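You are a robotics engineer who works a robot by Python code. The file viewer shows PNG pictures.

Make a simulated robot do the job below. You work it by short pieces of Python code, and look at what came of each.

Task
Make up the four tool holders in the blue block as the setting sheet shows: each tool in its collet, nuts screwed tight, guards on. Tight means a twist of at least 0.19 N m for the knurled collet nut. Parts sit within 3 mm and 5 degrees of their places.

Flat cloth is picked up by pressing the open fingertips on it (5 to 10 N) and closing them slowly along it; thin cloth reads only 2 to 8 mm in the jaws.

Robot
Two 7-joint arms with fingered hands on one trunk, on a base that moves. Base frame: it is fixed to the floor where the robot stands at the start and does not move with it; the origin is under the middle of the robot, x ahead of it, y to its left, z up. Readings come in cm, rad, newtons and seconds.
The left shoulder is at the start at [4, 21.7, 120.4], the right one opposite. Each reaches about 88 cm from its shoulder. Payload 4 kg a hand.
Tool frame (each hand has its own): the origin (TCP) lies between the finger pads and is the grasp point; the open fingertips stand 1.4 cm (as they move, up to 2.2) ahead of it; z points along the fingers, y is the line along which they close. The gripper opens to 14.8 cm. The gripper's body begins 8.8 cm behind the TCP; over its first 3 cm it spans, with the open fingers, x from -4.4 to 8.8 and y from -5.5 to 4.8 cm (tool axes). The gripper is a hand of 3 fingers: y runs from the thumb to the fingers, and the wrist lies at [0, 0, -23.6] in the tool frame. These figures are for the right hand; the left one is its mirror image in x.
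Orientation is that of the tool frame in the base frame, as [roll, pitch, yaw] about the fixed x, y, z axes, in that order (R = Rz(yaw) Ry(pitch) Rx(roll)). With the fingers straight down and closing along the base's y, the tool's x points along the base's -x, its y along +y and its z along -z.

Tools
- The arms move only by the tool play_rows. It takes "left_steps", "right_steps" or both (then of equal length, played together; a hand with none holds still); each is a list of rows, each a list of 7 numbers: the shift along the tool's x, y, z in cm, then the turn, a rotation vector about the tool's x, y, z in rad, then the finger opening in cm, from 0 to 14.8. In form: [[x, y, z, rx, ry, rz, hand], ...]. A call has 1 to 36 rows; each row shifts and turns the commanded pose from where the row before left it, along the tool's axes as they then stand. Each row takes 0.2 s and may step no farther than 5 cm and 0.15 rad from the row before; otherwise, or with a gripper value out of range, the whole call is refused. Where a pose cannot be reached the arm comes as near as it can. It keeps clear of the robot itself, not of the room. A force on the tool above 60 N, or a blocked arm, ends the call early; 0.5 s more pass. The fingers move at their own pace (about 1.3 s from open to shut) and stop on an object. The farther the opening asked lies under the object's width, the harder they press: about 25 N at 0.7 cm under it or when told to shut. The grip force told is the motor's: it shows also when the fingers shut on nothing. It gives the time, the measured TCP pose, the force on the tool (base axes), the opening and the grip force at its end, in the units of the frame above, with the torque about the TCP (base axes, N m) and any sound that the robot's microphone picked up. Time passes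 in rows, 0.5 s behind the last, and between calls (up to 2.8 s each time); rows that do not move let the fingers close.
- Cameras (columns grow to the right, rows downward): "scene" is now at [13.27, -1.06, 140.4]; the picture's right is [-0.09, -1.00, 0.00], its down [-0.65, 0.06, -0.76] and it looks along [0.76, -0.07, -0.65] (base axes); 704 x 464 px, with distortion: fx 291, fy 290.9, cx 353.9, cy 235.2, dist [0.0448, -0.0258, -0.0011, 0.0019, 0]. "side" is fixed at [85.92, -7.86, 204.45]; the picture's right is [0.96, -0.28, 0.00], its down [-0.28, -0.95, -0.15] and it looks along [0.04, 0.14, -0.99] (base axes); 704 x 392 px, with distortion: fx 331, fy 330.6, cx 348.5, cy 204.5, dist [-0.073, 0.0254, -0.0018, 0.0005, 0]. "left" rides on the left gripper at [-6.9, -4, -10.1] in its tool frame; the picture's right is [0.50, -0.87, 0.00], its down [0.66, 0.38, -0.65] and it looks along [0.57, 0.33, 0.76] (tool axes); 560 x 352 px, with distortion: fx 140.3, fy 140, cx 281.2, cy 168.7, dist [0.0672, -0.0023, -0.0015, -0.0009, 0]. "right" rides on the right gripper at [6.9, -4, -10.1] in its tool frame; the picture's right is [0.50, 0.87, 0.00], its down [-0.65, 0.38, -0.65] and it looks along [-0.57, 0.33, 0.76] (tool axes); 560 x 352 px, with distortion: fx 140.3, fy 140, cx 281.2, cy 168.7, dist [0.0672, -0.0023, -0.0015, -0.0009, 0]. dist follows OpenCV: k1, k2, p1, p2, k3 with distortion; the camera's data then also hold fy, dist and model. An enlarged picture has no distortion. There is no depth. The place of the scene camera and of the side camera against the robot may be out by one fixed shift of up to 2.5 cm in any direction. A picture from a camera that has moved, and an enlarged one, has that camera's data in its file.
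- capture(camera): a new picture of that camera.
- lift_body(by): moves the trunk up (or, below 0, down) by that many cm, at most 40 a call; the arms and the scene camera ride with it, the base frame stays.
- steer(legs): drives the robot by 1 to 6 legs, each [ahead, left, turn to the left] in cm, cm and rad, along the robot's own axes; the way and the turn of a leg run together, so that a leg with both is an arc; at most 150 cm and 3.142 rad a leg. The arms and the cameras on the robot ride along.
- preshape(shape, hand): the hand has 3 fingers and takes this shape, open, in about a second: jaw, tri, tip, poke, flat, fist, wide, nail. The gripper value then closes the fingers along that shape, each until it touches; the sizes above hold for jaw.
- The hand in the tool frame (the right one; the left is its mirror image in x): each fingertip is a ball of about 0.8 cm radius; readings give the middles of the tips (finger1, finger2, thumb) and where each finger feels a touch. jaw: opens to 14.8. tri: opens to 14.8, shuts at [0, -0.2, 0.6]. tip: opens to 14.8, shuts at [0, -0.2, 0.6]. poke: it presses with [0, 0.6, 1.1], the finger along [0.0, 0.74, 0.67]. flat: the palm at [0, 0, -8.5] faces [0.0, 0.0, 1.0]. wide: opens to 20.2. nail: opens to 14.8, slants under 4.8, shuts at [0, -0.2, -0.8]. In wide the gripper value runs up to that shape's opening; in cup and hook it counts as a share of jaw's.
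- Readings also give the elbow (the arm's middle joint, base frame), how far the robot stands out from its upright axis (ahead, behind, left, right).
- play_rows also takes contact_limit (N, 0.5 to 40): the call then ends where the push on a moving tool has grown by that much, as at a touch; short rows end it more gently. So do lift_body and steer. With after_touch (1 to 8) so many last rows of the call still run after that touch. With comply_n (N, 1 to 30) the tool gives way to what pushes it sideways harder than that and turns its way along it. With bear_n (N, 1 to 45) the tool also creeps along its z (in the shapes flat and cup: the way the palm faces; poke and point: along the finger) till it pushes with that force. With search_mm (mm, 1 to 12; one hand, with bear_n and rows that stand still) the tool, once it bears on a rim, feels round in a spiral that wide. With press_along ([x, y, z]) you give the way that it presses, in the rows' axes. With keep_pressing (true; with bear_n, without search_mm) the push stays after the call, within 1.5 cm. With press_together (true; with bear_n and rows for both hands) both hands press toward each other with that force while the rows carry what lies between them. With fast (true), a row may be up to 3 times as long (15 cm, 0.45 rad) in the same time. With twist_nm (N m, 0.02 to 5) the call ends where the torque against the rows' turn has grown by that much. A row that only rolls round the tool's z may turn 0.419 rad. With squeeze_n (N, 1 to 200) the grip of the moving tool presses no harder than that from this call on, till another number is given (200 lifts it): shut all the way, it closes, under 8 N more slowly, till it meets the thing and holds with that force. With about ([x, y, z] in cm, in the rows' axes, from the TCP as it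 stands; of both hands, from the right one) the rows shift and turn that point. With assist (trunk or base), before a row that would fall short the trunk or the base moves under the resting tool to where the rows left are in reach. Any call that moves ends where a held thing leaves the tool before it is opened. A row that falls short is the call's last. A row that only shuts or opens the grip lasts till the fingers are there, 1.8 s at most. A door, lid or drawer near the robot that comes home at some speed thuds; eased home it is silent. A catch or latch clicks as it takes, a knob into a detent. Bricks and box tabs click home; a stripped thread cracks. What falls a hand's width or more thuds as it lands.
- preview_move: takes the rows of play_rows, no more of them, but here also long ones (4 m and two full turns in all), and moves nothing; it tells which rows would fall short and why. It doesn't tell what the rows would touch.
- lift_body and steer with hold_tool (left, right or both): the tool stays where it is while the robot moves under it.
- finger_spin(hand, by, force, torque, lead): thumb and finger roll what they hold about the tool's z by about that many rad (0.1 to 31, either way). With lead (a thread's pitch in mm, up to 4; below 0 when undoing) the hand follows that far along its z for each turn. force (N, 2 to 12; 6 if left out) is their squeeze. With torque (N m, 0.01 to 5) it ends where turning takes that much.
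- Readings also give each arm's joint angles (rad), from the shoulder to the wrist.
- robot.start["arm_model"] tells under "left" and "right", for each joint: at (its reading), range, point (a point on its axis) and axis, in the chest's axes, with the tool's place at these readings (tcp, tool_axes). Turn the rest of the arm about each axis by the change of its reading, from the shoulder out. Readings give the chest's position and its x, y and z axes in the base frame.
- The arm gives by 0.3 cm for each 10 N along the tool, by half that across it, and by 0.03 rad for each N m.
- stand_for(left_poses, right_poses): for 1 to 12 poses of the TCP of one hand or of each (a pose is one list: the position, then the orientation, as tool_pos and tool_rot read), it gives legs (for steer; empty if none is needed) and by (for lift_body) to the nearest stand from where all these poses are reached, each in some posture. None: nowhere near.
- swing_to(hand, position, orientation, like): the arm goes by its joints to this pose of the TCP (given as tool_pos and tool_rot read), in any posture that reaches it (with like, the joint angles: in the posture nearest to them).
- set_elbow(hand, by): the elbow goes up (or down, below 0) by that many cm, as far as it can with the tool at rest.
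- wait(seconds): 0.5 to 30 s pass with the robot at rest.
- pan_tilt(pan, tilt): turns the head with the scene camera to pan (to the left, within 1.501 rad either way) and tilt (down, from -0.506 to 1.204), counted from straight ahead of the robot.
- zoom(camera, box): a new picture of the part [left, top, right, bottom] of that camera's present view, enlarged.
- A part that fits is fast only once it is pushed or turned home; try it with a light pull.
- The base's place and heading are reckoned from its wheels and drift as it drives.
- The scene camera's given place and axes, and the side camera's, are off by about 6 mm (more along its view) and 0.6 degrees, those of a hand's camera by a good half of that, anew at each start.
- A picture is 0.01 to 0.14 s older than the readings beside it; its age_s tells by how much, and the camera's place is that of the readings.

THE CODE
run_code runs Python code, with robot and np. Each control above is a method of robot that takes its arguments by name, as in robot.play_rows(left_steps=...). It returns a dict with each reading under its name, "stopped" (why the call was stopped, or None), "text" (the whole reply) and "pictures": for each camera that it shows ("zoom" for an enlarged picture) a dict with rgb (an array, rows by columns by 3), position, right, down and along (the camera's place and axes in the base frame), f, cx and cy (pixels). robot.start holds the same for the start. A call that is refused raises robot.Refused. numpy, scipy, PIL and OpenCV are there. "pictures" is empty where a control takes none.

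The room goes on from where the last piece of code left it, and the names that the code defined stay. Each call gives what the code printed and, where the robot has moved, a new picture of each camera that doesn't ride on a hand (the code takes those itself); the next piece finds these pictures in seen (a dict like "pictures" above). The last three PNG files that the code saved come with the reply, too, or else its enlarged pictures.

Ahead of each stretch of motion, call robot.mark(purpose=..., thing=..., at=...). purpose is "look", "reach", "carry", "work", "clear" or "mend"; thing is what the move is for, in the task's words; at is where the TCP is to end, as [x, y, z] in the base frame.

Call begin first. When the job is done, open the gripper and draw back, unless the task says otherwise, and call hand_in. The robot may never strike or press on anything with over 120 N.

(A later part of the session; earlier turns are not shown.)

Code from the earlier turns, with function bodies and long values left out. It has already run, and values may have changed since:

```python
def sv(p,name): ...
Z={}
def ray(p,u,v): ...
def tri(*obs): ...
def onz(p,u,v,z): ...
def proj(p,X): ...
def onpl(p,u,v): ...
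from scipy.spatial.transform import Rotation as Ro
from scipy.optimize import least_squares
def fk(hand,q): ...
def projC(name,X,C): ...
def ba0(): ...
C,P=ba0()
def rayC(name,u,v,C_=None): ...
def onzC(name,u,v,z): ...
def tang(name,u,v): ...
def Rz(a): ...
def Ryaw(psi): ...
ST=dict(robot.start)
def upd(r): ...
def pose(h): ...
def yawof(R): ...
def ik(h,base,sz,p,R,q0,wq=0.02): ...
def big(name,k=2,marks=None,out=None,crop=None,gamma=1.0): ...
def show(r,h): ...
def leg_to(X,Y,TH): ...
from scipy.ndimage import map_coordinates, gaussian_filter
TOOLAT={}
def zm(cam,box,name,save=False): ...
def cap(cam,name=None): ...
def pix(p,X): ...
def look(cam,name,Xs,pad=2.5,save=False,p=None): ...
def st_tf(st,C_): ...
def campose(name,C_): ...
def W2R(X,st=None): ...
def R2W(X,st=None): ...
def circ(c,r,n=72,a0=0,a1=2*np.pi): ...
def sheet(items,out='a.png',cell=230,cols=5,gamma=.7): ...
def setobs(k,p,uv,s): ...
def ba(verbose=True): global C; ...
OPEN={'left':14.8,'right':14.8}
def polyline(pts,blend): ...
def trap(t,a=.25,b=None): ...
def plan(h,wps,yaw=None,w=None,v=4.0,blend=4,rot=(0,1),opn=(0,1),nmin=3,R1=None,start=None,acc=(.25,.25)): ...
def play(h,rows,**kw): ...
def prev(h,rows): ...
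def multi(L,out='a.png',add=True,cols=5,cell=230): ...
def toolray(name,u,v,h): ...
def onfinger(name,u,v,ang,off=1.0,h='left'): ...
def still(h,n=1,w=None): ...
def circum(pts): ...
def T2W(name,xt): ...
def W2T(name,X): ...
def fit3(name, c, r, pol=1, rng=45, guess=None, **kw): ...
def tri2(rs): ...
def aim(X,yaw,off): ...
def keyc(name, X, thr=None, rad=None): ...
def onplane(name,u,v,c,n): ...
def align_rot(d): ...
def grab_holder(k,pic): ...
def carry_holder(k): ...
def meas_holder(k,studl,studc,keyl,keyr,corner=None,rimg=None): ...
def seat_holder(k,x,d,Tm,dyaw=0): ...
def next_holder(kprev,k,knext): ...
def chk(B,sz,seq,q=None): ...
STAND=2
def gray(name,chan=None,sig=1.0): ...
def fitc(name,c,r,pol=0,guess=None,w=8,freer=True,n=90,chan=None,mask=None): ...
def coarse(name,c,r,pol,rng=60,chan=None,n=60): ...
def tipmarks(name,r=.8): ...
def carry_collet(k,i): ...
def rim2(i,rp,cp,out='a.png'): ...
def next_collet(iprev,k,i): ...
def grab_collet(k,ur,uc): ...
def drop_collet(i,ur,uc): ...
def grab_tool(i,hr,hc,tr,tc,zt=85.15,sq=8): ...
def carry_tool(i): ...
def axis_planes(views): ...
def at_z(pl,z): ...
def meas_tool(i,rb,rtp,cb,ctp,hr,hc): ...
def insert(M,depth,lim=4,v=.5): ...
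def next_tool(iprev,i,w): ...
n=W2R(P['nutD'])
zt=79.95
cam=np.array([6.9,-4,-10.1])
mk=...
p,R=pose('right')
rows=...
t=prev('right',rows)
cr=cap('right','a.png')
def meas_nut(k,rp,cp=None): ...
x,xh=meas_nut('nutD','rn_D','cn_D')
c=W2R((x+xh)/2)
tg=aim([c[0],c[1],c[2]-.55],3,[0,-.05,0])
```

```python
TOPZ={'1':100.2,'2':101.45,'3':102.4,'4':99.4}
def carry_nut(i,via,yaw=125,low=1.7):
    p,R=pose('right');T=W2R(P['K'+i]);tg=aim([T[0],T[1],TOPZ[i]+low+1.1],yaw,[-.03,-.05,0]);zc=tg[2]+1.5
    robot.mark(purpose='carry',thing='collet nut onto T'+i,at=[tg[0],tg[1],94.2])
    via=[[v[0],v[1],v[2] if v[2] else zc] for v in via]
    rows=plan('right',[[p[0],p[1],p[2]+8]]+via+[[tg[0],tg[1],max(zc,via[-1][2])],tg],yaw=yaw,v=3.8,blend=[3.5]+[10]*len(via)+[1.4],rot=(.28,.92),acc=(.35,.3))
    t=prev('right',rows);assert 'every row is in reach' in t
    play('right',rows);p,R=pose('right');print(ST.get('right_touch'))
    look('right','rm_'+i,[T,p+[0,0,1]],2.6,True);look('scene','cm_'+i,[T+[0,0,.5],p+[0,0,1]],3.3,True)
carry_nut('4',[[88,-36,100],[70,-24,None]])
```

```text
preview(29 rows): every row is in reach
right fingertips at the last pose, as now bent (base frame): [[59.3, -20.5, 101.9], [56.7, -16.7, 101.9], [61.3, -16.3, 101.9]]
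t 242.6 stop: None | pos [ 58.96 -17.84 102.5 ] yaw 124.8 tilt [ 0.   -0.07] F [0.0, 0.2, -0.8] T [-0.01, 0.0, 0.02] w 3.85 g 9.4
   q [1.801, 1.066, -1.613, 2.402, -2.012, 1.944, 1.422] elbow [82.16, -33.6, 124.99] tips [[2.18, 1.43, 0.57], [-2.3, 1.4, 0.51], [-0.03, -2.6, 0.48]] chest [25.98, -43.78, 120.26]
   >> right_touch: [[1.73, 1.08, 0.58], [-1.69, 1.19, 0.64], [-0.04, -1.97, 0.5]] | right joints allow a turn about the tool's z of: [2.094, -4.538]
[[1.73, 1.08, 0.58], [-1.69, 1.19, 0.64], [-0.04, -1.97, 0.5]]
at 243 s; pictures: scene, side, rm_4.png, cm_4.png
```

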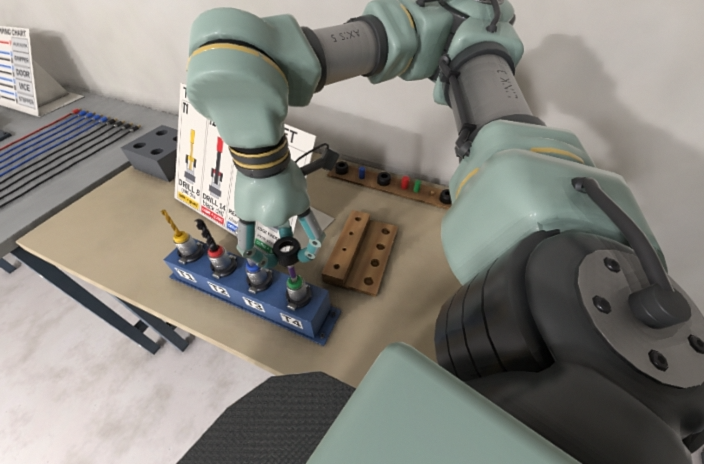

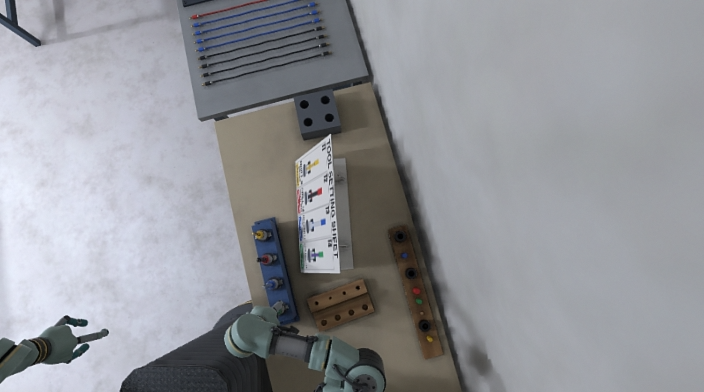

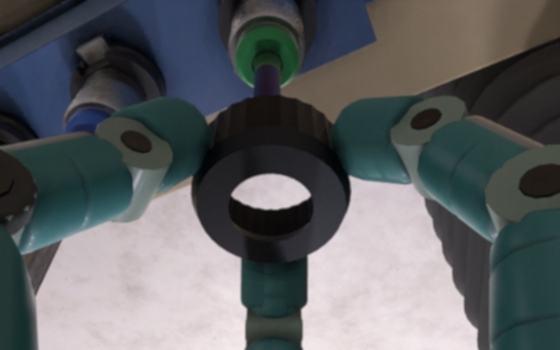

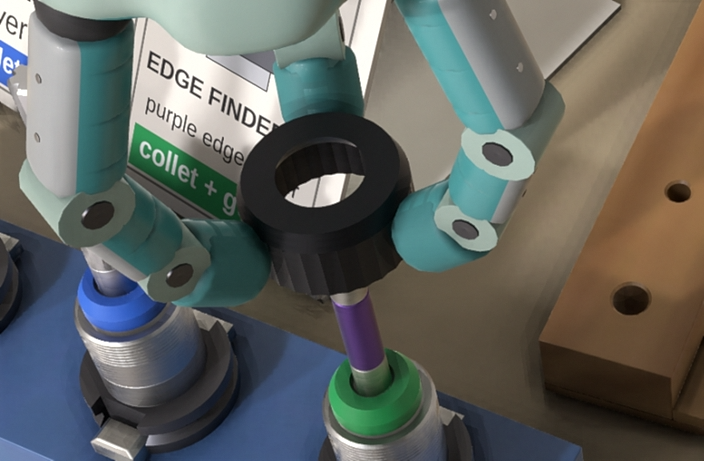

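```python
def ring(c,t,r,h,ang):
    Rm=Ro.from_rotvec([-t[1],t[0],0]).as_matrix();return c+(np.stack([r*np.cos(ang),r*np.sin(ang),h+0*ang],1))@Rm.T
def fit_rings(pics,c0,specs,t0=(0,0),w=7,out='a.png',tsig=.1,gamma=.5):
    # specs: (radius,height,half-arc about the direction to the camera in deg (neg: far side), polarity)
    x=np.array([*c0,*t0],float);ims={}
    for p_ in pics:
        im=np.asarray(Z[p_]['rgb']).astype(float);ims[p_]=gaussian_filter(np.sqrt(im+4),(1.1,1.1,0))
    sets=[]
    for p_ in pics:
        o,_=campose(p_,C);a0=np.arctan2(*(o-c0)[1::-1])
        for r,h,half in specs:
            n=int(abs(half)/3);ang=a0+(np.pi if half<0 else 0)+np.radians(np.linspace(-abs(half),abs(half),n));sets.append((p_,r,h,ang))
    for ww in[w,w*.6,3,3]:
        E=[]
        for p_,r,h,ang in sets:
            uv=projC(p_,ring(x[:3],x[3:],r,h,ang),C);t=projC(p_,ring(x[:3],x[3:],r,h,ang+.01),C)-uv;nn=np.stack([t[:,1],-t[:,0]],1);nn/=np.linalg.norm(nn,axis=1)[:,None]
            s=np.arange(-ww,ww+.01,.25);q=uv[:,None]+nn[:,None]*s[None,:,None]
            g=np.sqrt(sum(gaussian_filter(np.gradient(map_coordinates(ims[p_][...,k],[q[...,1],q[...,0]],order=1,mode='nearest'),axis=1),(0,2))**2 for k in range(3)))
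            i=g.argmax(1);ok=(i>0)&(i<len(s)-1)&(g.max(1)>.03);E.append((q[np.arange(len(i)),i],nn,ok))
        def f(x):
            return np.concatenate([np.sum((projC(p_,ring(x[:3],x[3:],r,h,ang),C)-e)*nn,1)[ok] for (p_,r,h,ang),(e,nn,ok) in zip(sets,E)]+[x[3:]/tsig])
        so=least_squares(f,x,loss='cauchy',f_scale=1.0);x=so.x
    sheet([(p_,'',[projC(p_,ring(x[:3],x[3:],r,h,ang),C) for q_,r,h,ang in sets if q_==p_]) for p_ in pics],out,cell=520,gamma=gamma)
    return x[:3],x[3:],float(np.mean(np.abs(so.fun)<1.2))
NUT=[(1.06,0,180),(1.78,0,180),(2.1,-.45,85),(2.1,-2.25,55)]
c0,e=tri2([rayC('rm_4',271,204),rayC('cm_4',320,172)]);print(W2T('rm_4',c0),e)
c,t,q=fit_rings(['rm_4','cm_4'],c0,NUT);print('tool',np.round(W2T('rm_4',c),2),'tilt',np.degrees(t),q,'to axis',np.round(P['N4']-c,2))
```

```text
[ 0.02604354 -0.13982012 -0.18507198] [0.021657736662612278, 0.021657736662606866]
tool [ 0.04 -0.09 -0.26] tilt [-3.67552502 -1.87596902] 0.7040816326530612 to axis [  0.     0.04 -10.2 ]
at 243 s; pictures: a.png
```

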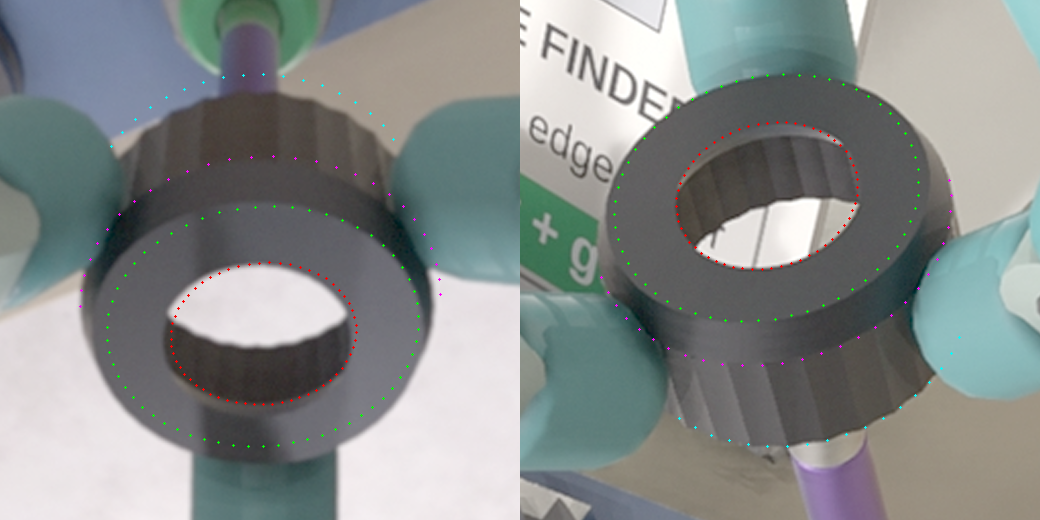

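```python
def edge_h(p_,c,r,h0,half=45,span=.6):
    # height of a near-side edge of radius r
    o,_=campose(p_,C);a0=np.arctan2(*(o-c)[1::-1]);ang=a0+np.radians(np.linspace(-half,half,31));im=gaussian_filter(np.sqrt(np.asarray(Z[p_]['rgb']).astype(float)+4),(1,1,0))
    hs=np.arange(h0-span,h0+span,.01);v=np.array([[map_coordinates(im[...,k],projC(p_,ring(c,[0,0],r,h,ang),C)[:,::-1].T,order=1).mean() for k in range(3)] for h in hs])
    return round(hs[np.linalg.norm(np.gradient(gaussian_filter(v,(2,0)),axis=0),axis=1).argmax()],2)
for p_,k in [('rn_D','nutD'),('c20_nAB','nutB'),('c_nuts1','nutB'),('c_nuts2','nutD'),('c_nuts2','nutC')]:
    f=fitc(p_,P[k],1.06,1,coarse(p_,P[k],1.06,1,20),w=5);c=f['c'];g=fitc(p_,c,1.85,0,None,w=7)
    print(p_,round(f['r'],3),round(g['r'],3),g['inl'],'chamfer',edge_h(p_,c,2.1,-.6,span=.3),'bottom',edge_h(p_,c,2.1,-2.2))
c=fitc('rn_D',P['nutD'],1.06,1,coarse('rn_D',P['nutD'],1.06,1,20),w=5)['c'];c2=fitc('c20_nAB',P['nutB'],1.06,1,None,w=5)['c']
A_=np.linspace(0,6.28,50)
sheet([(p_,'',[projC(p_,ring(cc,[0,0],r,h,A_),C) for r,h in[(1.06,0),(1.85,0),(2.1,-.5),(2.1,-2.2)]]) for p_,cc in[('rn_D',c),('c20_nAB',c2)]],'b.png',cell=520,gamma=.5)
```

```text
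rn_D 1.063 1.874 0.7555555555555555 chamfer -0.39 bottom -2.01
c20_nAB 1.066 1.886 0.9111111111111111 chamfer -0.5 bottom -2.16
c_nuts1 1.062 1.888 0.8555555555555555 chamfer -0.5 bottom -2.17
c_nuts2 1.06 1.889 0.9111111111111111 chamfer -0.5 bottom -2.17
c_nuts2 1.063 1.888 0.9111111111111111 chamfer -0.5 bottom -2.17
at 243 s; pictures: b.png
```

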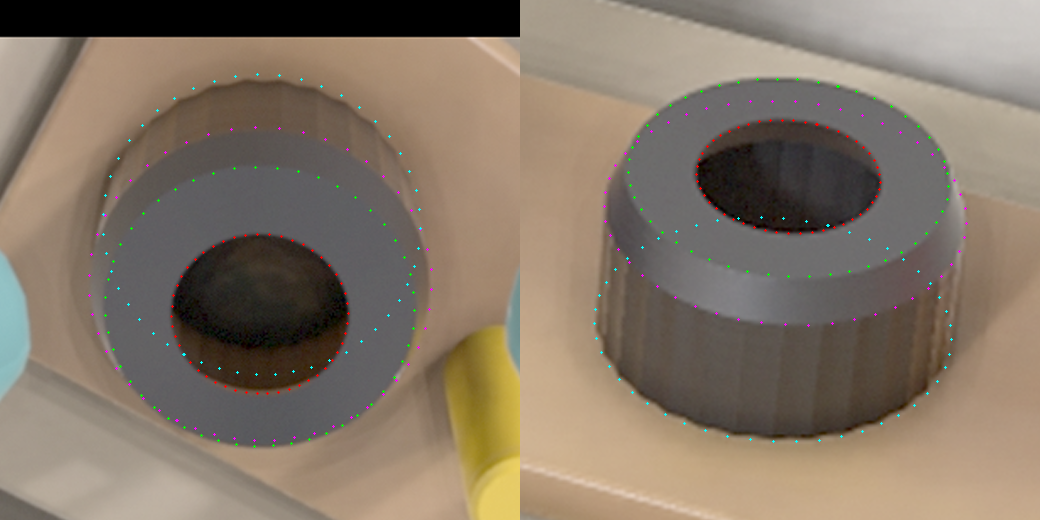

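```python
def fit_rings(pics,c0,specs,t0=(0,0),w=7,out='a.png',tsig=.1,gamma=.5,osig=.02):
    m=len(pics);x=np.array([*c0,*t0]+[0,0,0]*(m-1),float);ims={}
    for p_ in pics: ims[p_]=gaussian_filter(np.sqrt(np.asarray(Z[p_]['rgb']).astype(float)+4),(1.1,1.1,0))
    cen=lambda x,p_:x[:3] if pics.index(p_)==0 else x[:3]+x[2+3*pics.index(p_):5+3*pics.index(p_)]
    sets=[]
    for p_ in pics:
        o,_=campose(p_,C);a0=np.arctan2(*(o-c0)[1::-1])
        for r,h,half in specs:
            n=int(abs(half)/3);sets.append((p_,r,h,a0+(np.pi if half<0 else 0)+np.radians(np.linspace(-abs(half),abs(half),n))))
    for ww in[w,w*.8,w*.6,3,3]:
        E=[]
        for p_,r,h,ang in sets:
            uv=projC(p_,ring(cen(x,p_),x[3:5],r,h,ang),C);t=projC(p_,ring(cen(x,p_),x[3:5],r,h,ang+.01),C)-uv;nn=np.stack([t[:,1],-t[:,0]],1);nn/=np.linalg.norm(nn,axis=1)[:,None]
            s=np.arange(-ww,ww+.01,.25);q=uv[:,None]+nn[:,None]*s[None,:,None]
            g=np.sqrt(sum(gaussian_filter(np.gradient(map_coordinates(ims[p_][...,k],[q[...,1],q[...,0]],order=1,mode='nearest'),axis=1),(0,2))**2 for k in range(3)))
            i=g.argmax(1);ok=(i>0)&(i<len(s)-1)&(g.max(1)>.025);E.append((q[np.arange(len(i)),i],nn,ok))
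        def f(x):
            return np.concatenate([np.sum((projC(p_,ring(cen(x,p_),x[3:5],r,h,ang),C)-e)*nn,1)[ok] for (p_,r,h,ang),(e,nn,ok) in zip(sets,E)]+[x[3:5]/tsig,x[5:]/osig/5])
        so=least_squares(f,x,loss='cauchy',f_scale=1.5);x=so.x
    if out: sheet([(p_,'',[projC(p_,ring(cen(x,p_),x[3:5],r,h,ang),C) for q_,r,h,ang in sets if q_==p_]) for p_ in pics],out,cell=520,gamma=gamma)
    return [cen(x,p_) for p_ in pics],x[3:5],float(np.mean(np.abs(so.fun)<1.2))
NUT=[(1.062,0,180),(1.885,0,180),(2.08,-.5,70),(2.06,-2.2,50)]
for pics in [['rm_4'],['cm_4'],['rm_4','cm_4']]:
    cs_,t,q=fit_rings(pics,c0,NUT,w=9);print(pics,[np.round(W2T('rm_4',c),2) for c in cs_],'tilt',np.round(np.degrees(t),2),round(q,2))
print('check on level nut',np.degrees(fit_rings(['rn_D'],P['nutD']+[.1,0,0],NUT,out=None)[1]),np.degrees(fit_rings(['c20_nAB'],P['nutB'],NUT,out=None)[1]))
```

```text
['rm_4'] [array([-0.06, -0.12, -0.3 ])] tilt [ 0.69 -0.34] 0.86
['cm_4'] [array([ 0.07,  0.04, -0.41])] tilt [-0.55 -0.06] 0.92
['rm_4', 'cm_4'] [array([-0.05, -0.12, -0.31]), array([ 0.07,  0.04, -0.41])] tilt [ 0.12 -0.47] 0.87
check on level nut [-0.02004868  0.34092279] [-0.11790212 -0.18107825]
at 243 s; pictures: a.png
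```

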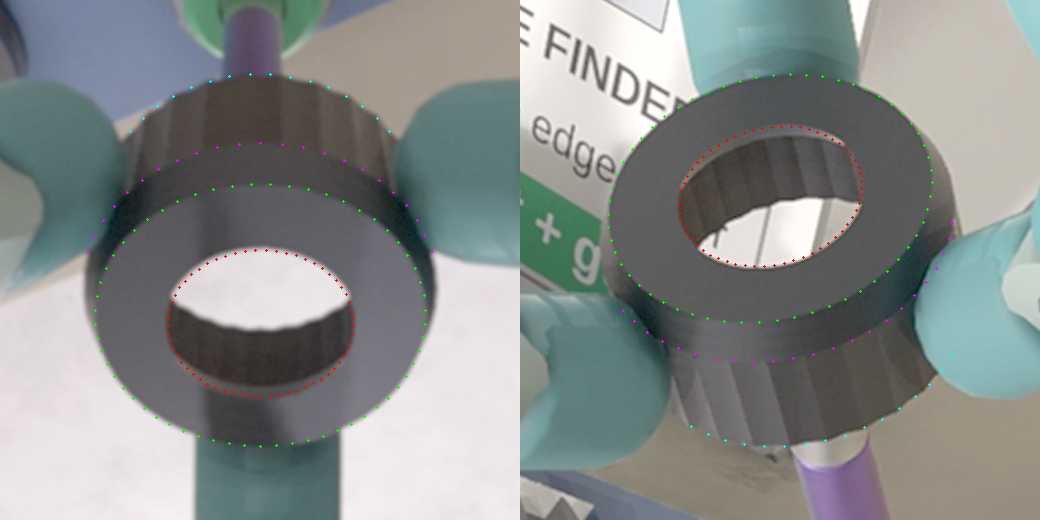

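```python
def nut_down(i,ur,uc,lim=4):
    rp,cp='rm_'+i,'cm_'+i
    c0=T2W(rp,[0,-.08,-.35]);cs_,t,q=fit_rings([rp,cp],c0,NUT,w=11)
    # nut and collet, each from the same two rays
    n_,e=tri2([rayC(rp,*projC(rp,cs_[0],C)),rayC(cp,*projC(cp,cs_[1],C))]);k_,e2=tri2([rayC(rp,*ur),rayC(cp,*uc)])
    print('nut tool',np.round(W2T(rp,n_),2),'tilt',np.round(np.degrees(t),2),round(q,2),'collet-model',np.round(k_-P['K'+i],2),np.round(e2,2))
    assert q>.7 and np.abs(np.degrees(t)).max()<4
    k_=(k_+P['K'+i])/2
    p,R=pose('right');Rs,_=st_tf(STAND,C);d=np.array([t[0],t[1],1]);Q=align_rot(Rs.T@d/np.linalg.norm(d)) if np.linalg.norm(t)>.015 else np.eye(3)
    fin=W2R(k_)+Q@(p-W2R(n_));Rn=Q@R;y=np.degrees(yawof(Rn));print('TCP when nut top is level with collet top',np.round(fin,2))
    play('right',plan('right',[fin+[0,0,6.5+(TOPZ[i]-99.4)],fin+[0,0,2.3]],yaw=y,R1=Rn,v=1.7,blend=1,rot=(0,.4),acc=(.3,.15)))
    p,R=pose('right');print('xy off',np.round((p-fin)[:2],2))
    play('right',plan('right',[fin+[0,0,1.5],fin+[0,0,.1]],R1=R,v=.3,blend=.3,acc=(.01,.01)),contact_limit=lim)
    print('nut top over collet top',round(pose('right')[0][2]-fin[2],2));return fin
FIN={}
FIN['4']=nut_down('4',(267,52),(371,380))
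p,R=pose('right');look('scene','cp_4',[p],4.5,True);look('right','rp_4',[p],3.3,True)
```

```text
nut tool [ 0.   -0.1  -0.29] tilt [ 0.12 -0.42] 0.88 collet-model [ 0.22  0.21 -0.67] [0.11 0.11]
TCP when nut top is level with collet top [ 59.08 -17.73  93.04]
t 244.4 stop: None | pos [ 59.11 -17.69  95.3 ] yaw 124.8 tilt [-0.09 -0.13] F [-0.6, -0.1, -1.5] T [0.0, 0.02, 0.03] w 3.89 g 10.4
   q [1.62, 1.075, -1.686, 2.417, -2.182, 1.817, 1.492] elbow [82.5, -33.58, 120.91] tips [[2.18, 1.43, 0.57], [-2.17, 1.49, 0.58], [-0.03, -2.6, 0.48]] chest [25.98, -43.79, 120.26]
   >> right_touch: [[1.75, 1.07, 0.65], [-1.82, 1.17, 0.6], [0.0, -2.03, 0.42]] | right joints allow a turn about the tool's z of: [2.094, -4.712]
xy off [0.03 0.04]
t 246.6 stop: stopped in row 8 (right hand): the force on the tool changed by as much as was asked; the commanded pose now lies on the row's line, as far along as the tool got | pos [ 59.18 -17.67  93.78] yaw 124.8 tilt [-0.09 -0.13] F [-0.4, 1.3, -0.3] T [-0.04, 0.03, 0.04] w 3.87 g 9.5
   q [1.58, 1.068, -1.698, 2.41, -2.218, 1.792, 1.506] elbow [82.46, -33.02, 120.18] tips [[2.18, 1.43, 0.57], [-2.17, 1.49, 0.58], [-0.03, -2.6, 0.48]] chest [25.99, -43.75, 120.25]
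   >> right_touch: [[1.77, 1.17, 0.57], [-1.91, 1.32, 0.56], [-0.11, -1.99, 0.56]] | right joints allow a turn about the tool's z of: [2.094, -4.712] | stopped in row 8 (right hand): the force on the tool changed by as much as was asked; the commanded pose now lies on the row's line, as far along as the tool got
nut top over collet top 0.74
at 247 s; pictures: scene, side, a.png, cp_4.png, rp_4.png
```

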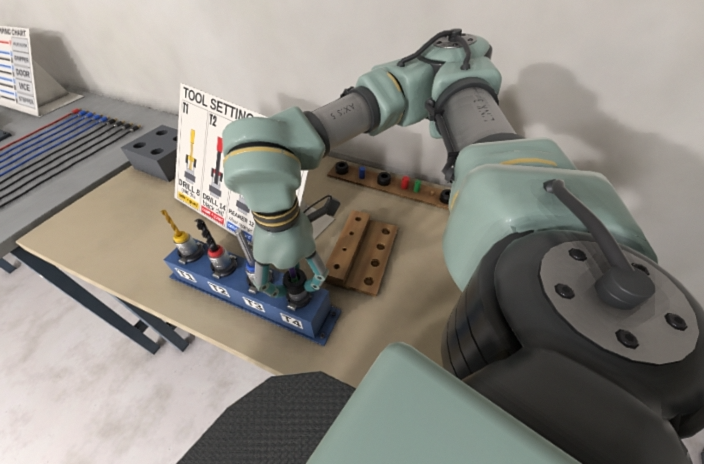

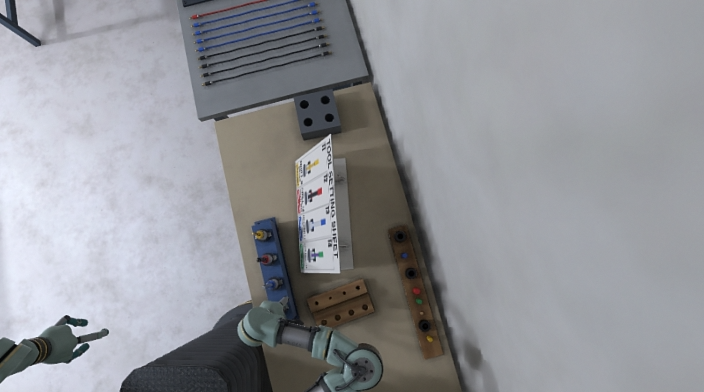

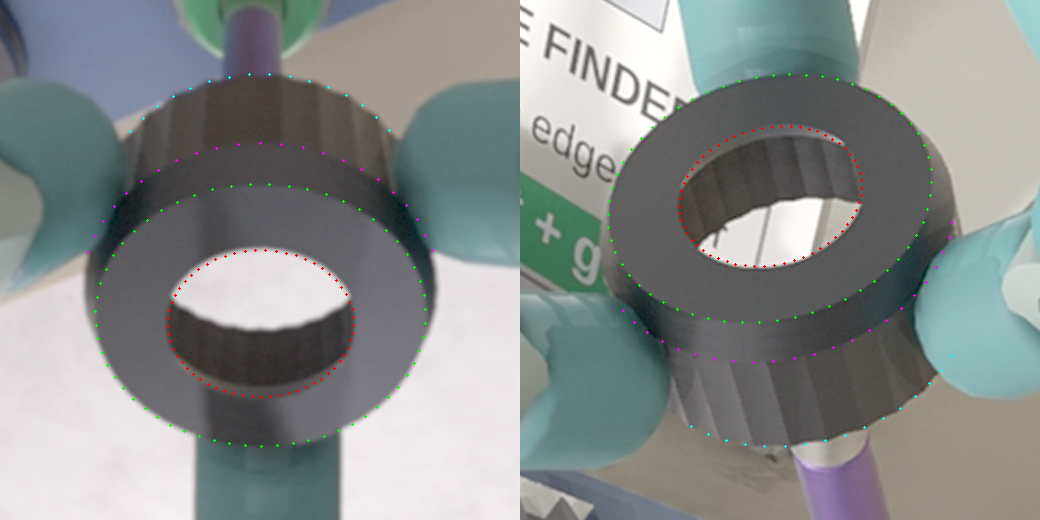

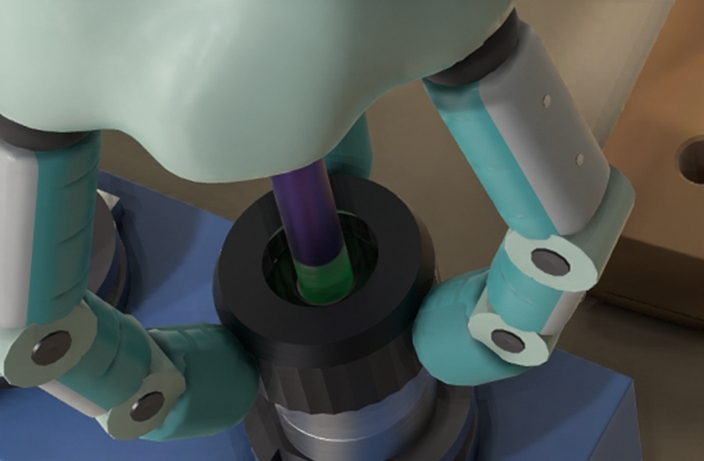

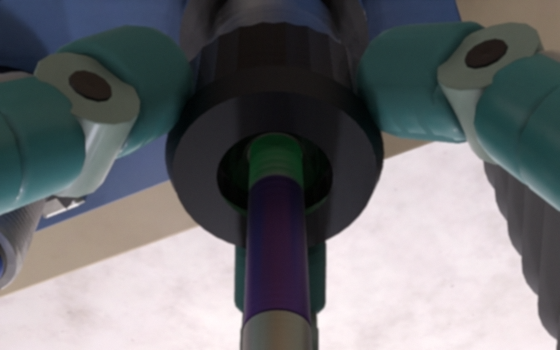

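```python
def nut_h(i,tag,out='a.png',guess=.3):
    K=W2R(P['K'+i]);look('scene','cq'+tag,[K],3.6);look('right','rq'+tag,[K],3.0)
    cs_,t,q=fit_rings(['rq'+tag,'cq'+tag],P['K'+i]+[0,0,guess],NUT,w=12,out=out)
    n_,e=tri2([rayC('rq'+tag,*projC('rq'+tag,cs_[0],C)),rayC('cq'+tag,*projC('cq'+tag,cs_[1],C))])
    o,d=rayC('cq'+tag,*projC('cq'+tag,cs_[1],C));x,_=tri2([(o,d),(P['K'+i],np.array([0,0,1.]))])
    print('nut top - collet top: two views',np.round(n_-P['K'+i],2),'scene on axis',round(x[2]-P['K'+i][2],3),'tilt',np.round(np.degrees(t),1),round(q,2),'tool',np.round(W2T('rq'+tag,n_),2));return n_
nut_h('4','4a','b.png',.45)
robot.mark(purpose='work',thing='collet nut on T4: screw down',at=(pose('right')[0]-[0,0,.45]).tolist())
r=show(robot.finger_spin(hand='right',by=6.3,force=6,torque=0.3,lead=1.5),'right');OPEN['right']=ST['right_width']
print(r['text'])
nut_h('4','4b','a.png',.3)
```

```text
nut top - collet top: two views [0.02 0.12 0.53] scene on axis 0.613 tilt [-0.1 -0.1] 0.88 tool [-0.06  0.08 -0.42]
t 275.1 stop: None | pos [ 59.   -17.69  93.67] yaw 124.2 tilt [-0.41 -0.28] F [0.2, 1.3, -0.7] T [0.03, 0.04, 0.0] w 4.9 g 0.2
   q [1.253, 1.054, -1.295, 2.407, -2.375, 2.072, 1.358] elbow [81.88, -33.72, 114.68] tips [[2.79, 1.59, 0.62], [-2.82, 1.73, 0.54], [0.05, -3.31, 0.58]] chest [25.87, -43.84, 120.19]
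   >> fingers rolled: 6.301 | strokes: 4
clock: 275.1
left_tool_pos: [9.57, -9.36, 109.83]
left_tool_rot: [3.14, -0.002, 0.405]
left_ft_force: [0.0, -0.5, 0.4]
left_mean force: [-0.13, -0.08, -0.14]
left_torque: [0.01, 0.0, -0.01]
left_width: 5.65
left_grasp_force: 0.1
left_shape: jaw
left_fingertips: [[-3.13, 1.83, 0.61], [3.09, 1.79, 0.59], [-0.03, -3.44, 0.54]]
left_joint angles: [1.756, 0.988, -1.204, 2.445, -1.923, 2.279, 1.354]
left_elbow: [-17.09, -7.03, 125.68]
right_tool_pos: [59.0, -17.69, 93.67]
right_tool_rot: [3.133, 0.0, -0.974]
right_ft_force: [0.2, 1.3, -0.7]
right_mean force: [0.12, -0.06, -0.51]
right_torque: [0.03, 0.04, 0.0]
right_width: 4.9
right_grasp_force: 0.2
right_shape: tip
right_fingertips: [[2.79, 1.59, 0.62], [-2.82, 1.73, 0.54], [0.05, -3.31, 0.58]]
right_joint angles: [1.253, 1.054, -1.295, 2.407, -2.375, 2.072, 1.358]
right_elbow: [81.88, -33.72, 114.68]
trunk travel left (down, up): [-37.4, 13.1]
robot x, y, heading: [25.28, -44.17, 1.327]
stands out: [39.7, 27.6, 57.7, 58.8]
chest position: [25.87, -43.84, 120.19]
chest axes: [[0.2401, 0.9707, -0.0035], [-0.9707, 0.2401, 0.0001], [0.001, 0.0033, 1.0]]
head pan, tilt: [-0.922, 0.85]
fingers rolled: 6.301
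strokes: 4
nut top - collet top: two views [0.01 0.13 0.41] scene on axis 0.484 tilt [-0.1 -0.1] 0.88 tool [ 0.   -0.08 -0.41]
at 275 s; pictures: scene, side, b.png, a.png
```

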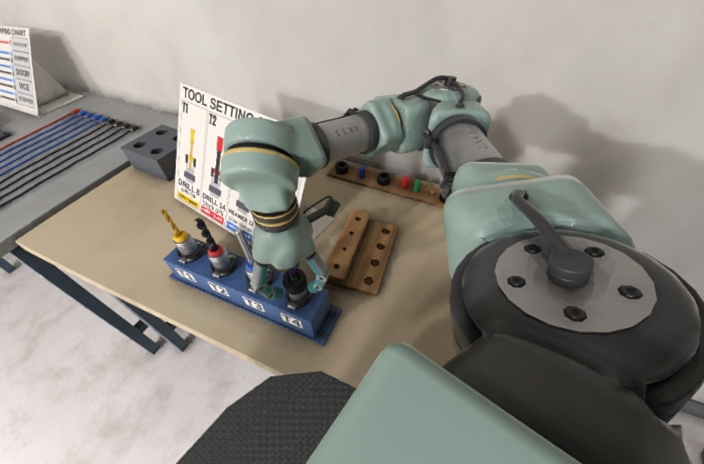

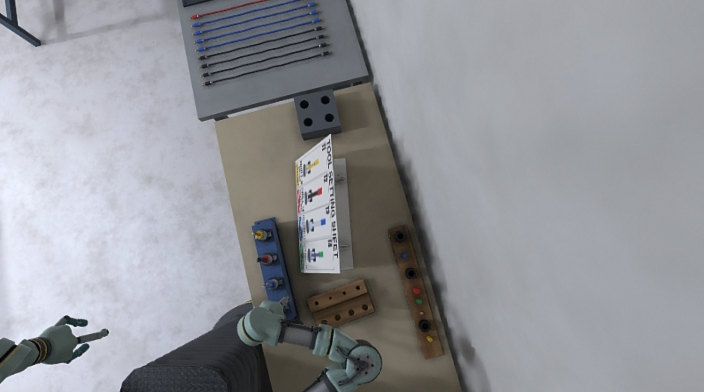

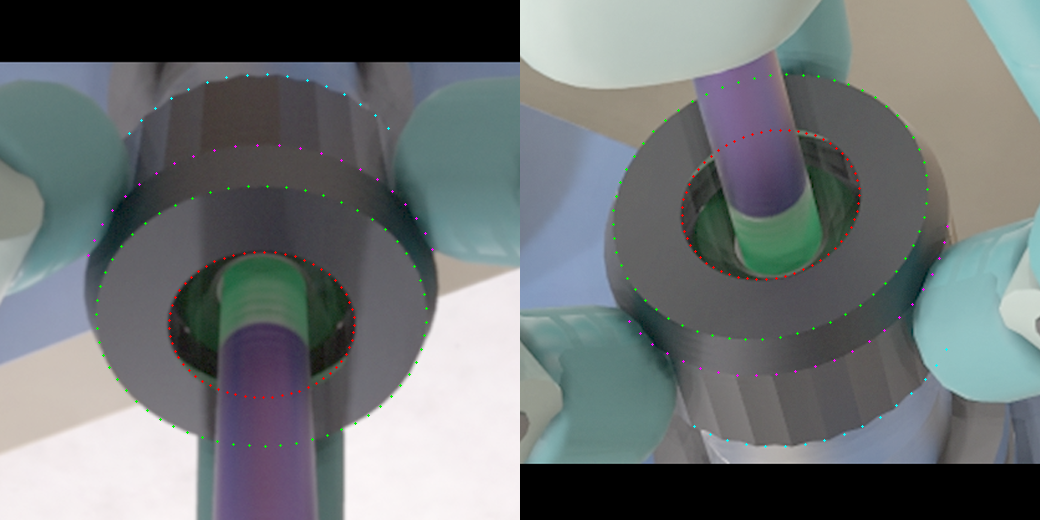

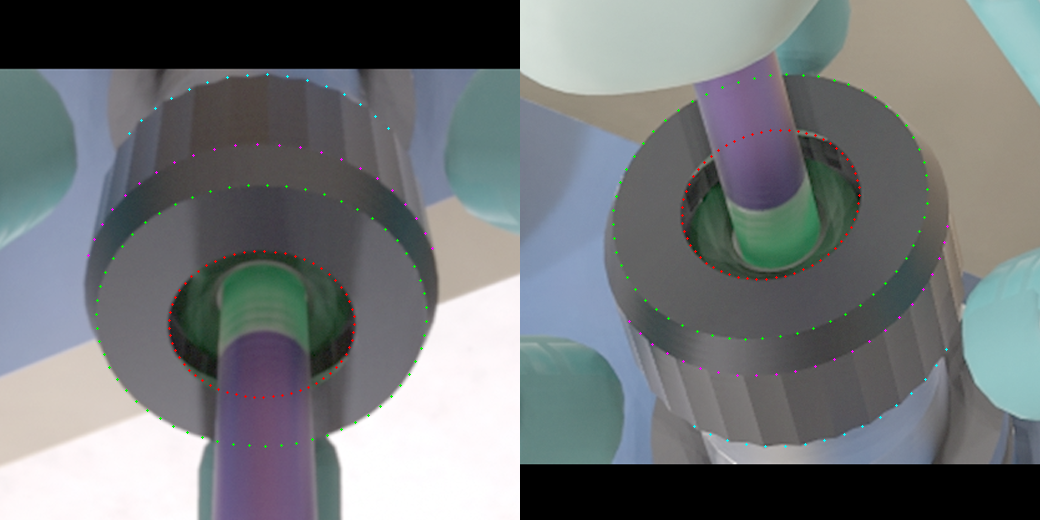

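```python
def rollrows(a,w,vmax=.415):
    # pure roll about the tool's z by a (positive tightens), eased at both ends
    for n in range(1,40):
        t=np.arange(n+1)/n;s=np.diff(trap(t,min(.49,1.0/n),min(.49,1.4/n)))*a
        if np.abs(s).max()<=vmax: break
    return [[0,0,0,0,0,float(x),w] for x in s]
def yawnow(ref=125): 
    y=np.degrees(yawof(pose('right')[1]));return (y-ref+180)%360-180+ref
def stroke(i,hi,lo,ztip=None,sq=7,tw=.1,back=True,wo=5.1):
    rows=[];ref=(hi+lo)/2
    if back:
        y=yawnow(ref)
        if OPEN['right']<4.5: rows+=still('right',1,wo)
        rows+=rollrows(np.radians(y-hi),wo);rows+=[[0,0,.07,0,0,0,wo]]
        y=hi
    else: y=yawnow(ref)
    if back or OPEN['right']>0: rows+=still('right',1,0)
    rows+=rollrows(np.radians(y-lo),0)
    r=play('right',rows,squeeze_n=sq,twist_nm=tw);return r
r=stroke('4',200,15)
nut_h('4','4c','a.png',.35)
```

```text
t 280.6 stop: None | pos [ 58.94 -17.76  93.5 ] yaw 14.7 tilt [-0.11 -0.24] F [1.0, 0.4, 1.1] T [0.03, 0.02, 0.02] w 3.78 g 6.8
   q [0.97, 0.979, -0.934, 2.409, -2.621, 2.412, 3.026] elbow [80.54, -33.41, 109.1] tips [[2.32, 1.29, 0.58], [-2.26, 1.41, 0.64], [0.03, -2.58, 0.67]] chest [25.89, -43.81, 120.16]
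   >> right_touch: [[1.76, 1.05, 0.56], [-1.78, 1.13, 0.67], [-0.16, -2.1, 0.58]] | right joints allow a turn about the tool's z of: [0.175, -6.283]
nut top - collet top: two views [0.02 0.1  0.28] scene on axis 0.406 tilt [-0.1  0.1] 0.89 tool [-0.16  0.04 -0.45]
at 281 s; pictures: scene, side, a.png
```

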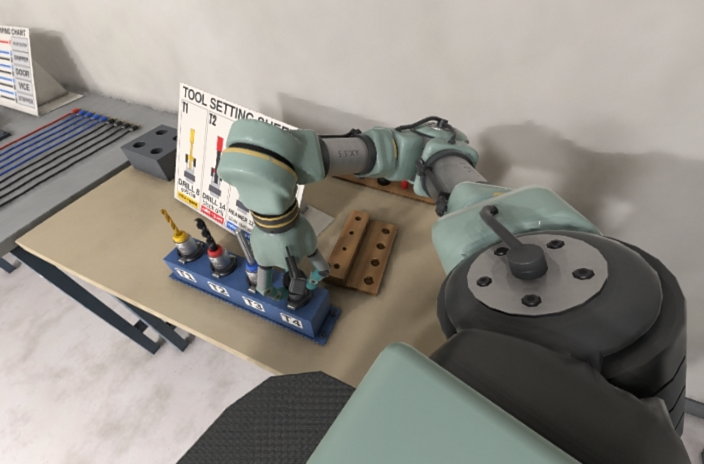

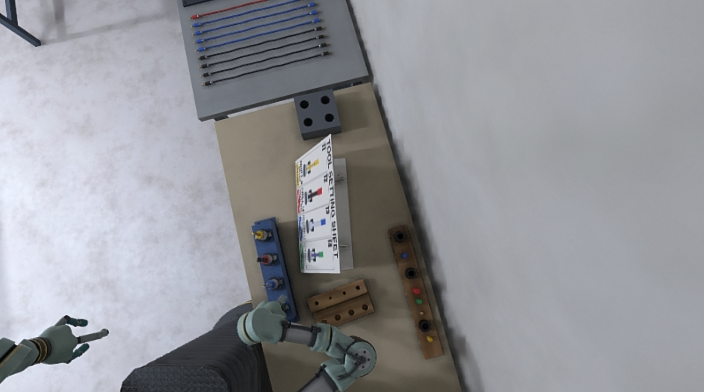

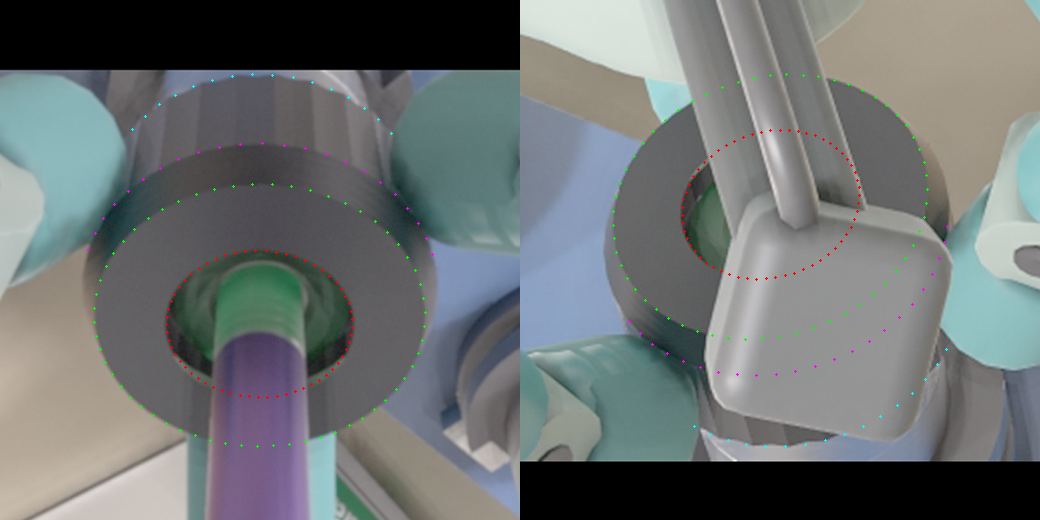

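```python
def scene_h(i,tag,guess):
    K=W2R(P['K'+i]);look('scene','cq'+tag,[K],3.6)
    cs_,t,q=fit_rings(['cq'+tag],P['K'+i]+[0,0,guess],NUT,w=10,out='a.png',tsig=.01)
    o,d=rayC('cq'+tag,*projC('cq'+tag,cs_[0],C));x,_=tri2([(o,d),(P['K'+i],np.array([0,0,1.]))]);h=x[2]-P['K'+i][2];print('   nut top over collet (scene)',round(h,3),round(q,2));return h
h=.4
for n_ in range(3):
    r=stroke('4',212,55);h=scene_h('4','4d',h-.07)
    if r['stopped']: break
```

```text
t 287.2 stop: None | pos [ 58.93 -17.74  93.47] yaw 55.0 tilt [-0.29 -0.15] F [-2.4, 1.9, -0.3] T [-0.03, -0.03, 0.03] w 3.77 g 6.9
   q [1.068, 1.016, -1.065, 2.409, -2.512, 2.265, 2.431] elbow [81.48, -33.64, 111.16] tips [[2.32, 1.29, 0.58], [-2.26, 1.41, 0.64], [-0.05, -2.67, 0.61]] chest [25.91, -43.78, 120.15]
   >> right_touch: [[1.88, 1.12, 0.62], [-1.84, 1.05, 0.64], [-0.08, -2.15, 0.6]] | right joints allow a turn about the tool's z of: [0.873, -5.934]
   nut top over collet (scene) 0.327 0.92
t 293.5 stop: None | pos [ 58.89 -17.74  93.45] yaw 55.0 tilt [-0.12  0.09] F [-2.5, -0.4, -0.4] T [-0.04, 0.02, 0.06] w 3.77 g 6.5
   q [1.066, 1.014, -1.065, 2.41, -2.519, 2.267, 2.435] elbow [81.48, -33.64, 111.16] tips [[2.26, 1.29, 0.64], [-2.26, 1.41, 0.64], [-0.05, -2.67, 0.61]] chest [25.88, -43.8, 120.17]
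   >> right_touch: [[1.81, 0.92, 0.6], [-1.77, 1.08, 0.58], [0.01, -2.08, 0.58]] | right joints allow a turn about the tool's z of: [0.873, -5.934]
   nut top over collet (scene) 0.274 0.9
t 299.6 stop: None | pos [ 59.08 -17.67  93.42] yaw 55.2 tilt [-0.17 -0.09] F [0.3, 1.8, 0.2] T [0.0, -0.02, 0.06] w 3.6 g 7.0
   q [1.082, 1.018, -1.079, 2.41, -2.505, 2.257, 2.438] elbow [81.22, -33.72, 111.07] tips [[2.28, 1.42, 0.58], [-2.26, 1.41, 0.64], [-0.01, -2.55, 0.51]] chest [25.91, -43.7, 120.09]
   >> right_touch: [[1.86, 1.06, 0.57], [-1.76, 1.11, 0.56], [0.07, -2.06, 0.59]] | right joints allow a turn about the tool's z of: [0.873, -5.934]
   nut top over collet (scene) 0.184 0.86
at 300 s; pictures: scene, side, a.png
```

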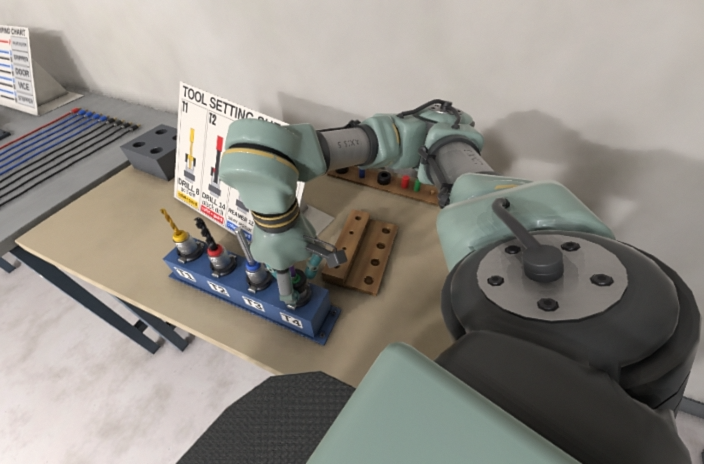

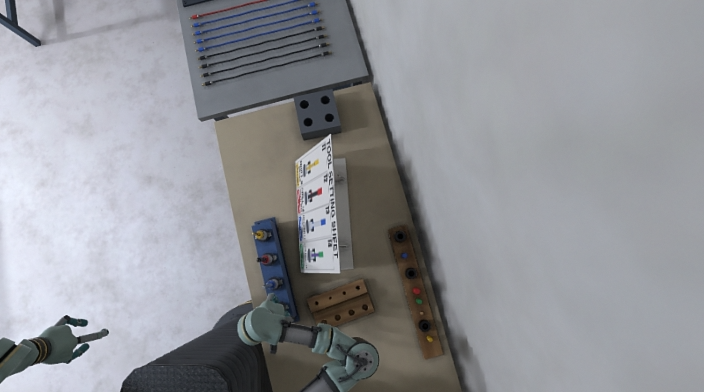

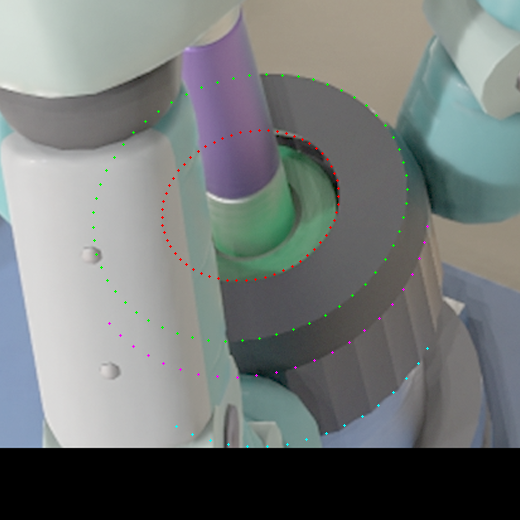

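```python
for n_ in range(3):
    h0=h;r=stroke('4',212,55);h=scene_h('4','4d',h-.07)
    if r['stopped'] or abs(r['right_torque'][2])>.11 or h0-h<.02: break
```

```text
t 305.9 stop: None | pos [ 58.95 -17.75  93.28] yaw 54.9 tilt [-0.07  0.05] F [0.4, 0.6, -0.2] T [-0.03, 0.02, 0.01] w 3.8 g 6.2
   q [1.04, 1.012, -1.054, 2.412, -2.539, 2.271, 2.429] elbow [80.94, -33.83, 110.76] tips [[2.23, 1.42, 0.6], [-2.37, 1.35, 0.56], [-0.01, -2.55, 0.51]] chest [25.87, -43.74, 120.55]
   >> right_touch: [[1.65, 1.14, 0.59], [-1.92, 1.02, 0.56], [-0.09, -2.02, 0.56]] | right joints allow a turn about the tool's z of: [0.873, -5.934]
   nut top over collet (scene) 0.112 0.84
t 312.0 stop: None | pos [ 58.95 -17.6   93.28] yaw 55.2 tilt [-0.32 -0.2 ] F [-1.5, 0.8, -0.2] T [0.05, 0.02, 0.06] w 3.97 g 6.7
   q [1.054, 1.016, -1.065, 2.403, -2.52, 2.258, 2.426] elbow [81.01, -33.88, 111.13] tips [[2.27, 1.28, 0.59], [-2.33, 1.42, 0.49], [-0.02, -2.76, 0.56]] chest [25.88, -43.76, 120.3]
   >> right_touch: [[1.8, 1.05, 0.54], [-1.82, 0.97, 0.46], [0.0, -2.09, 0.5]] | right joints allow a turn about the tool's z of: [0.873, -5.934]
   nut top over collet (scene) 0.052 0.86
t 317.9 stop: stopped in row 19 (right hand): the torque grew by the amount asked; the commanded pose is now the measured one | pos [ 58.96 -17.9   93.25] yaw 66.5 tilt [-0.41 -0.13] F [-2.3, -2.9, 0.4] T [0.06, 0.05, 0.0] w 3.84 g 7.1
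   q [1.094, 1.028, -1.114, 2.409, -2.484, 2.211, 2.265] elbow [81.42, -33.86, 111.82] tips [[2.18, 1.42, 0.5], [-2.53, 1.31, 0.69], [-0.02, -2.62, 0.59]] chest [25.9, -43.87, 120.16]
   >> right_touch: [[1.62, 1.14, 0.54], [-2.01, 0.96, 0.6], [-0.09, -2.07, 0.43]] | right joints allow a turn about the tool's z of: [1.047, -5.76] | stopped in row 19 (right hand): the torque grew by the amount asked; the commanded pose is now the measured one
   nut top over collet (scene) 0.028 0.8
at 318 s; pictures: scene, side, a.png
```

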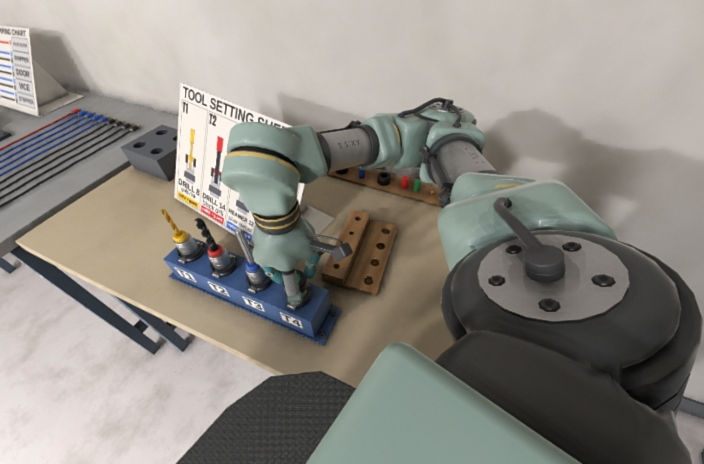

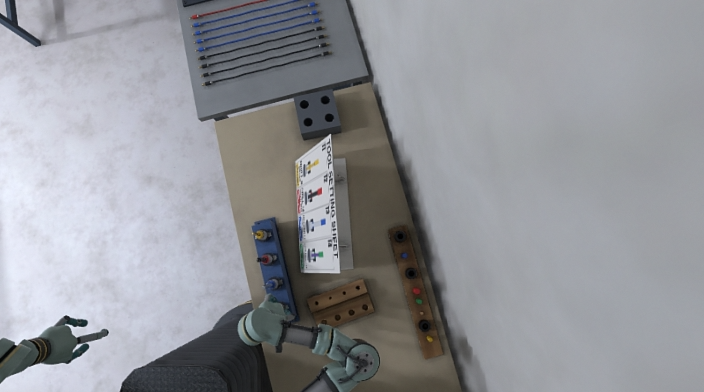

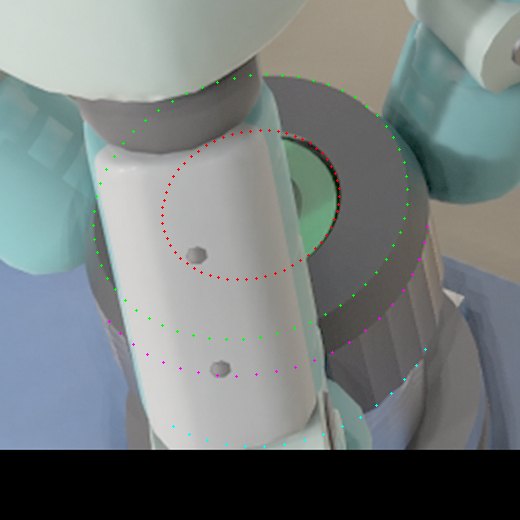

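```python
robot.mark(purpose='work',thing='collet nut on T4: tighten',at=pose('right')[0].tolist())
r=play('right',still('right',2,0)+[[0,0,0,0,0,.04,0]]*17,squeeze_n=22,twist_nm=.28)
print(r['text'])
```

```text
t 320.8 stop: stopped in row 9 (right hand): the torque grew by the amount asked; the commanded pose is now the measured one | pos [ 58.93 -17.81  93.11] yaw 55.4 tilt [-0.57 -0.16] F [0.5, -0.4, 0.1] T [0.02, -0.01, 0.26] w 3.85 g 22.3
   q [1.059, 1.023, -1.07, 2.409, -2.506, 2.239, 2.433] elbow [81.37, -34.06, 111.04] tips [[2.23, 1.2, 0.51], [-2.23, 1.54, 0.38], [0.03, -2.53, 0.5]] chest [25.96, -43.8, 120.22]
   >> right_touch: [[1.84, 0.97, 0.55], [-1.82, 1.22, 0.5], [0.02, -1.91, 0.53]] | right joints allow a turn about the tool's z of: [0.873, -5.934] | stopped in row 9 (right hand): the torque grew by the amount asked; the commanded pose is now the measured one
clock: 320.8
left_tool_pos: [9.58, -9.36, 109.84]
left_tool_rot: [3.14, -0.002, 0.405]
left_ft_force: [-0.1, 0.4, -0.1]
left_torque: [0.03, 0.01, 0.02]
left_width: 5.65
left_grasp_force: 0.1
left_shape: jaw
left_fingertips: [[-3.13, 1.83, 0.61], [3.09, 1.79, 0.59], [-0.03, -3.44, 0.54]]
left_joint angles: [1.758, 0.99, -1.203, 2.445, -1.923, 2.279, 1.354]
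left_elbow: [-17.02, -6.82, 125.6]
right_tool_pos: [58.93, -17.81, 93.11]
right_tool_rot: [3.135, -0.008, -2.174]
right_ft_force: [0.5, -0.4, 0.1]
right_torque: [0.02, -0.01, 0.26]
right_width: 3.85
right_grasp_force: 22.3
right_shape: tip
right_fingertips: [[2.23, 1.2, 0.51], [-2.23, 1.54, 0.38], [0.03, -2.53, 0.5]]
right_touch: [[1.84, 0.97, 0.55], [-1.82, 1.22, 0.5], [0.02, -1.91, 0.53]]
right_joint angles: [1.059, 1.023, -1.07, 2.409, -2.506, 2.239, 2.433]
right_elbow: [81.37, -34.06, 111.04]
right joints allow a turn about the tool's z of: [0.873, -5.934]
trunk travel left (down, up): [-37.3, 13.3]
robot x, y, heading: [25.28, -44.17, 1.327]
stands out: [40.3, 27.6, 57.7, 58.7]
chest position: [25.96, -43.8, 120.22]
chest axes: [[0.2401, 0.9707, -0.0036], [-0.9707, 0.2401, 0.0002], [0.001, 0.0034, 1.0]]
head pan, tilt: [-0.922, 0.85]
stopped in row 9 (right hand): the torque grew by the amount asked; the commanded pose is now the measured one
at 321 s; pictures: scene, side
```

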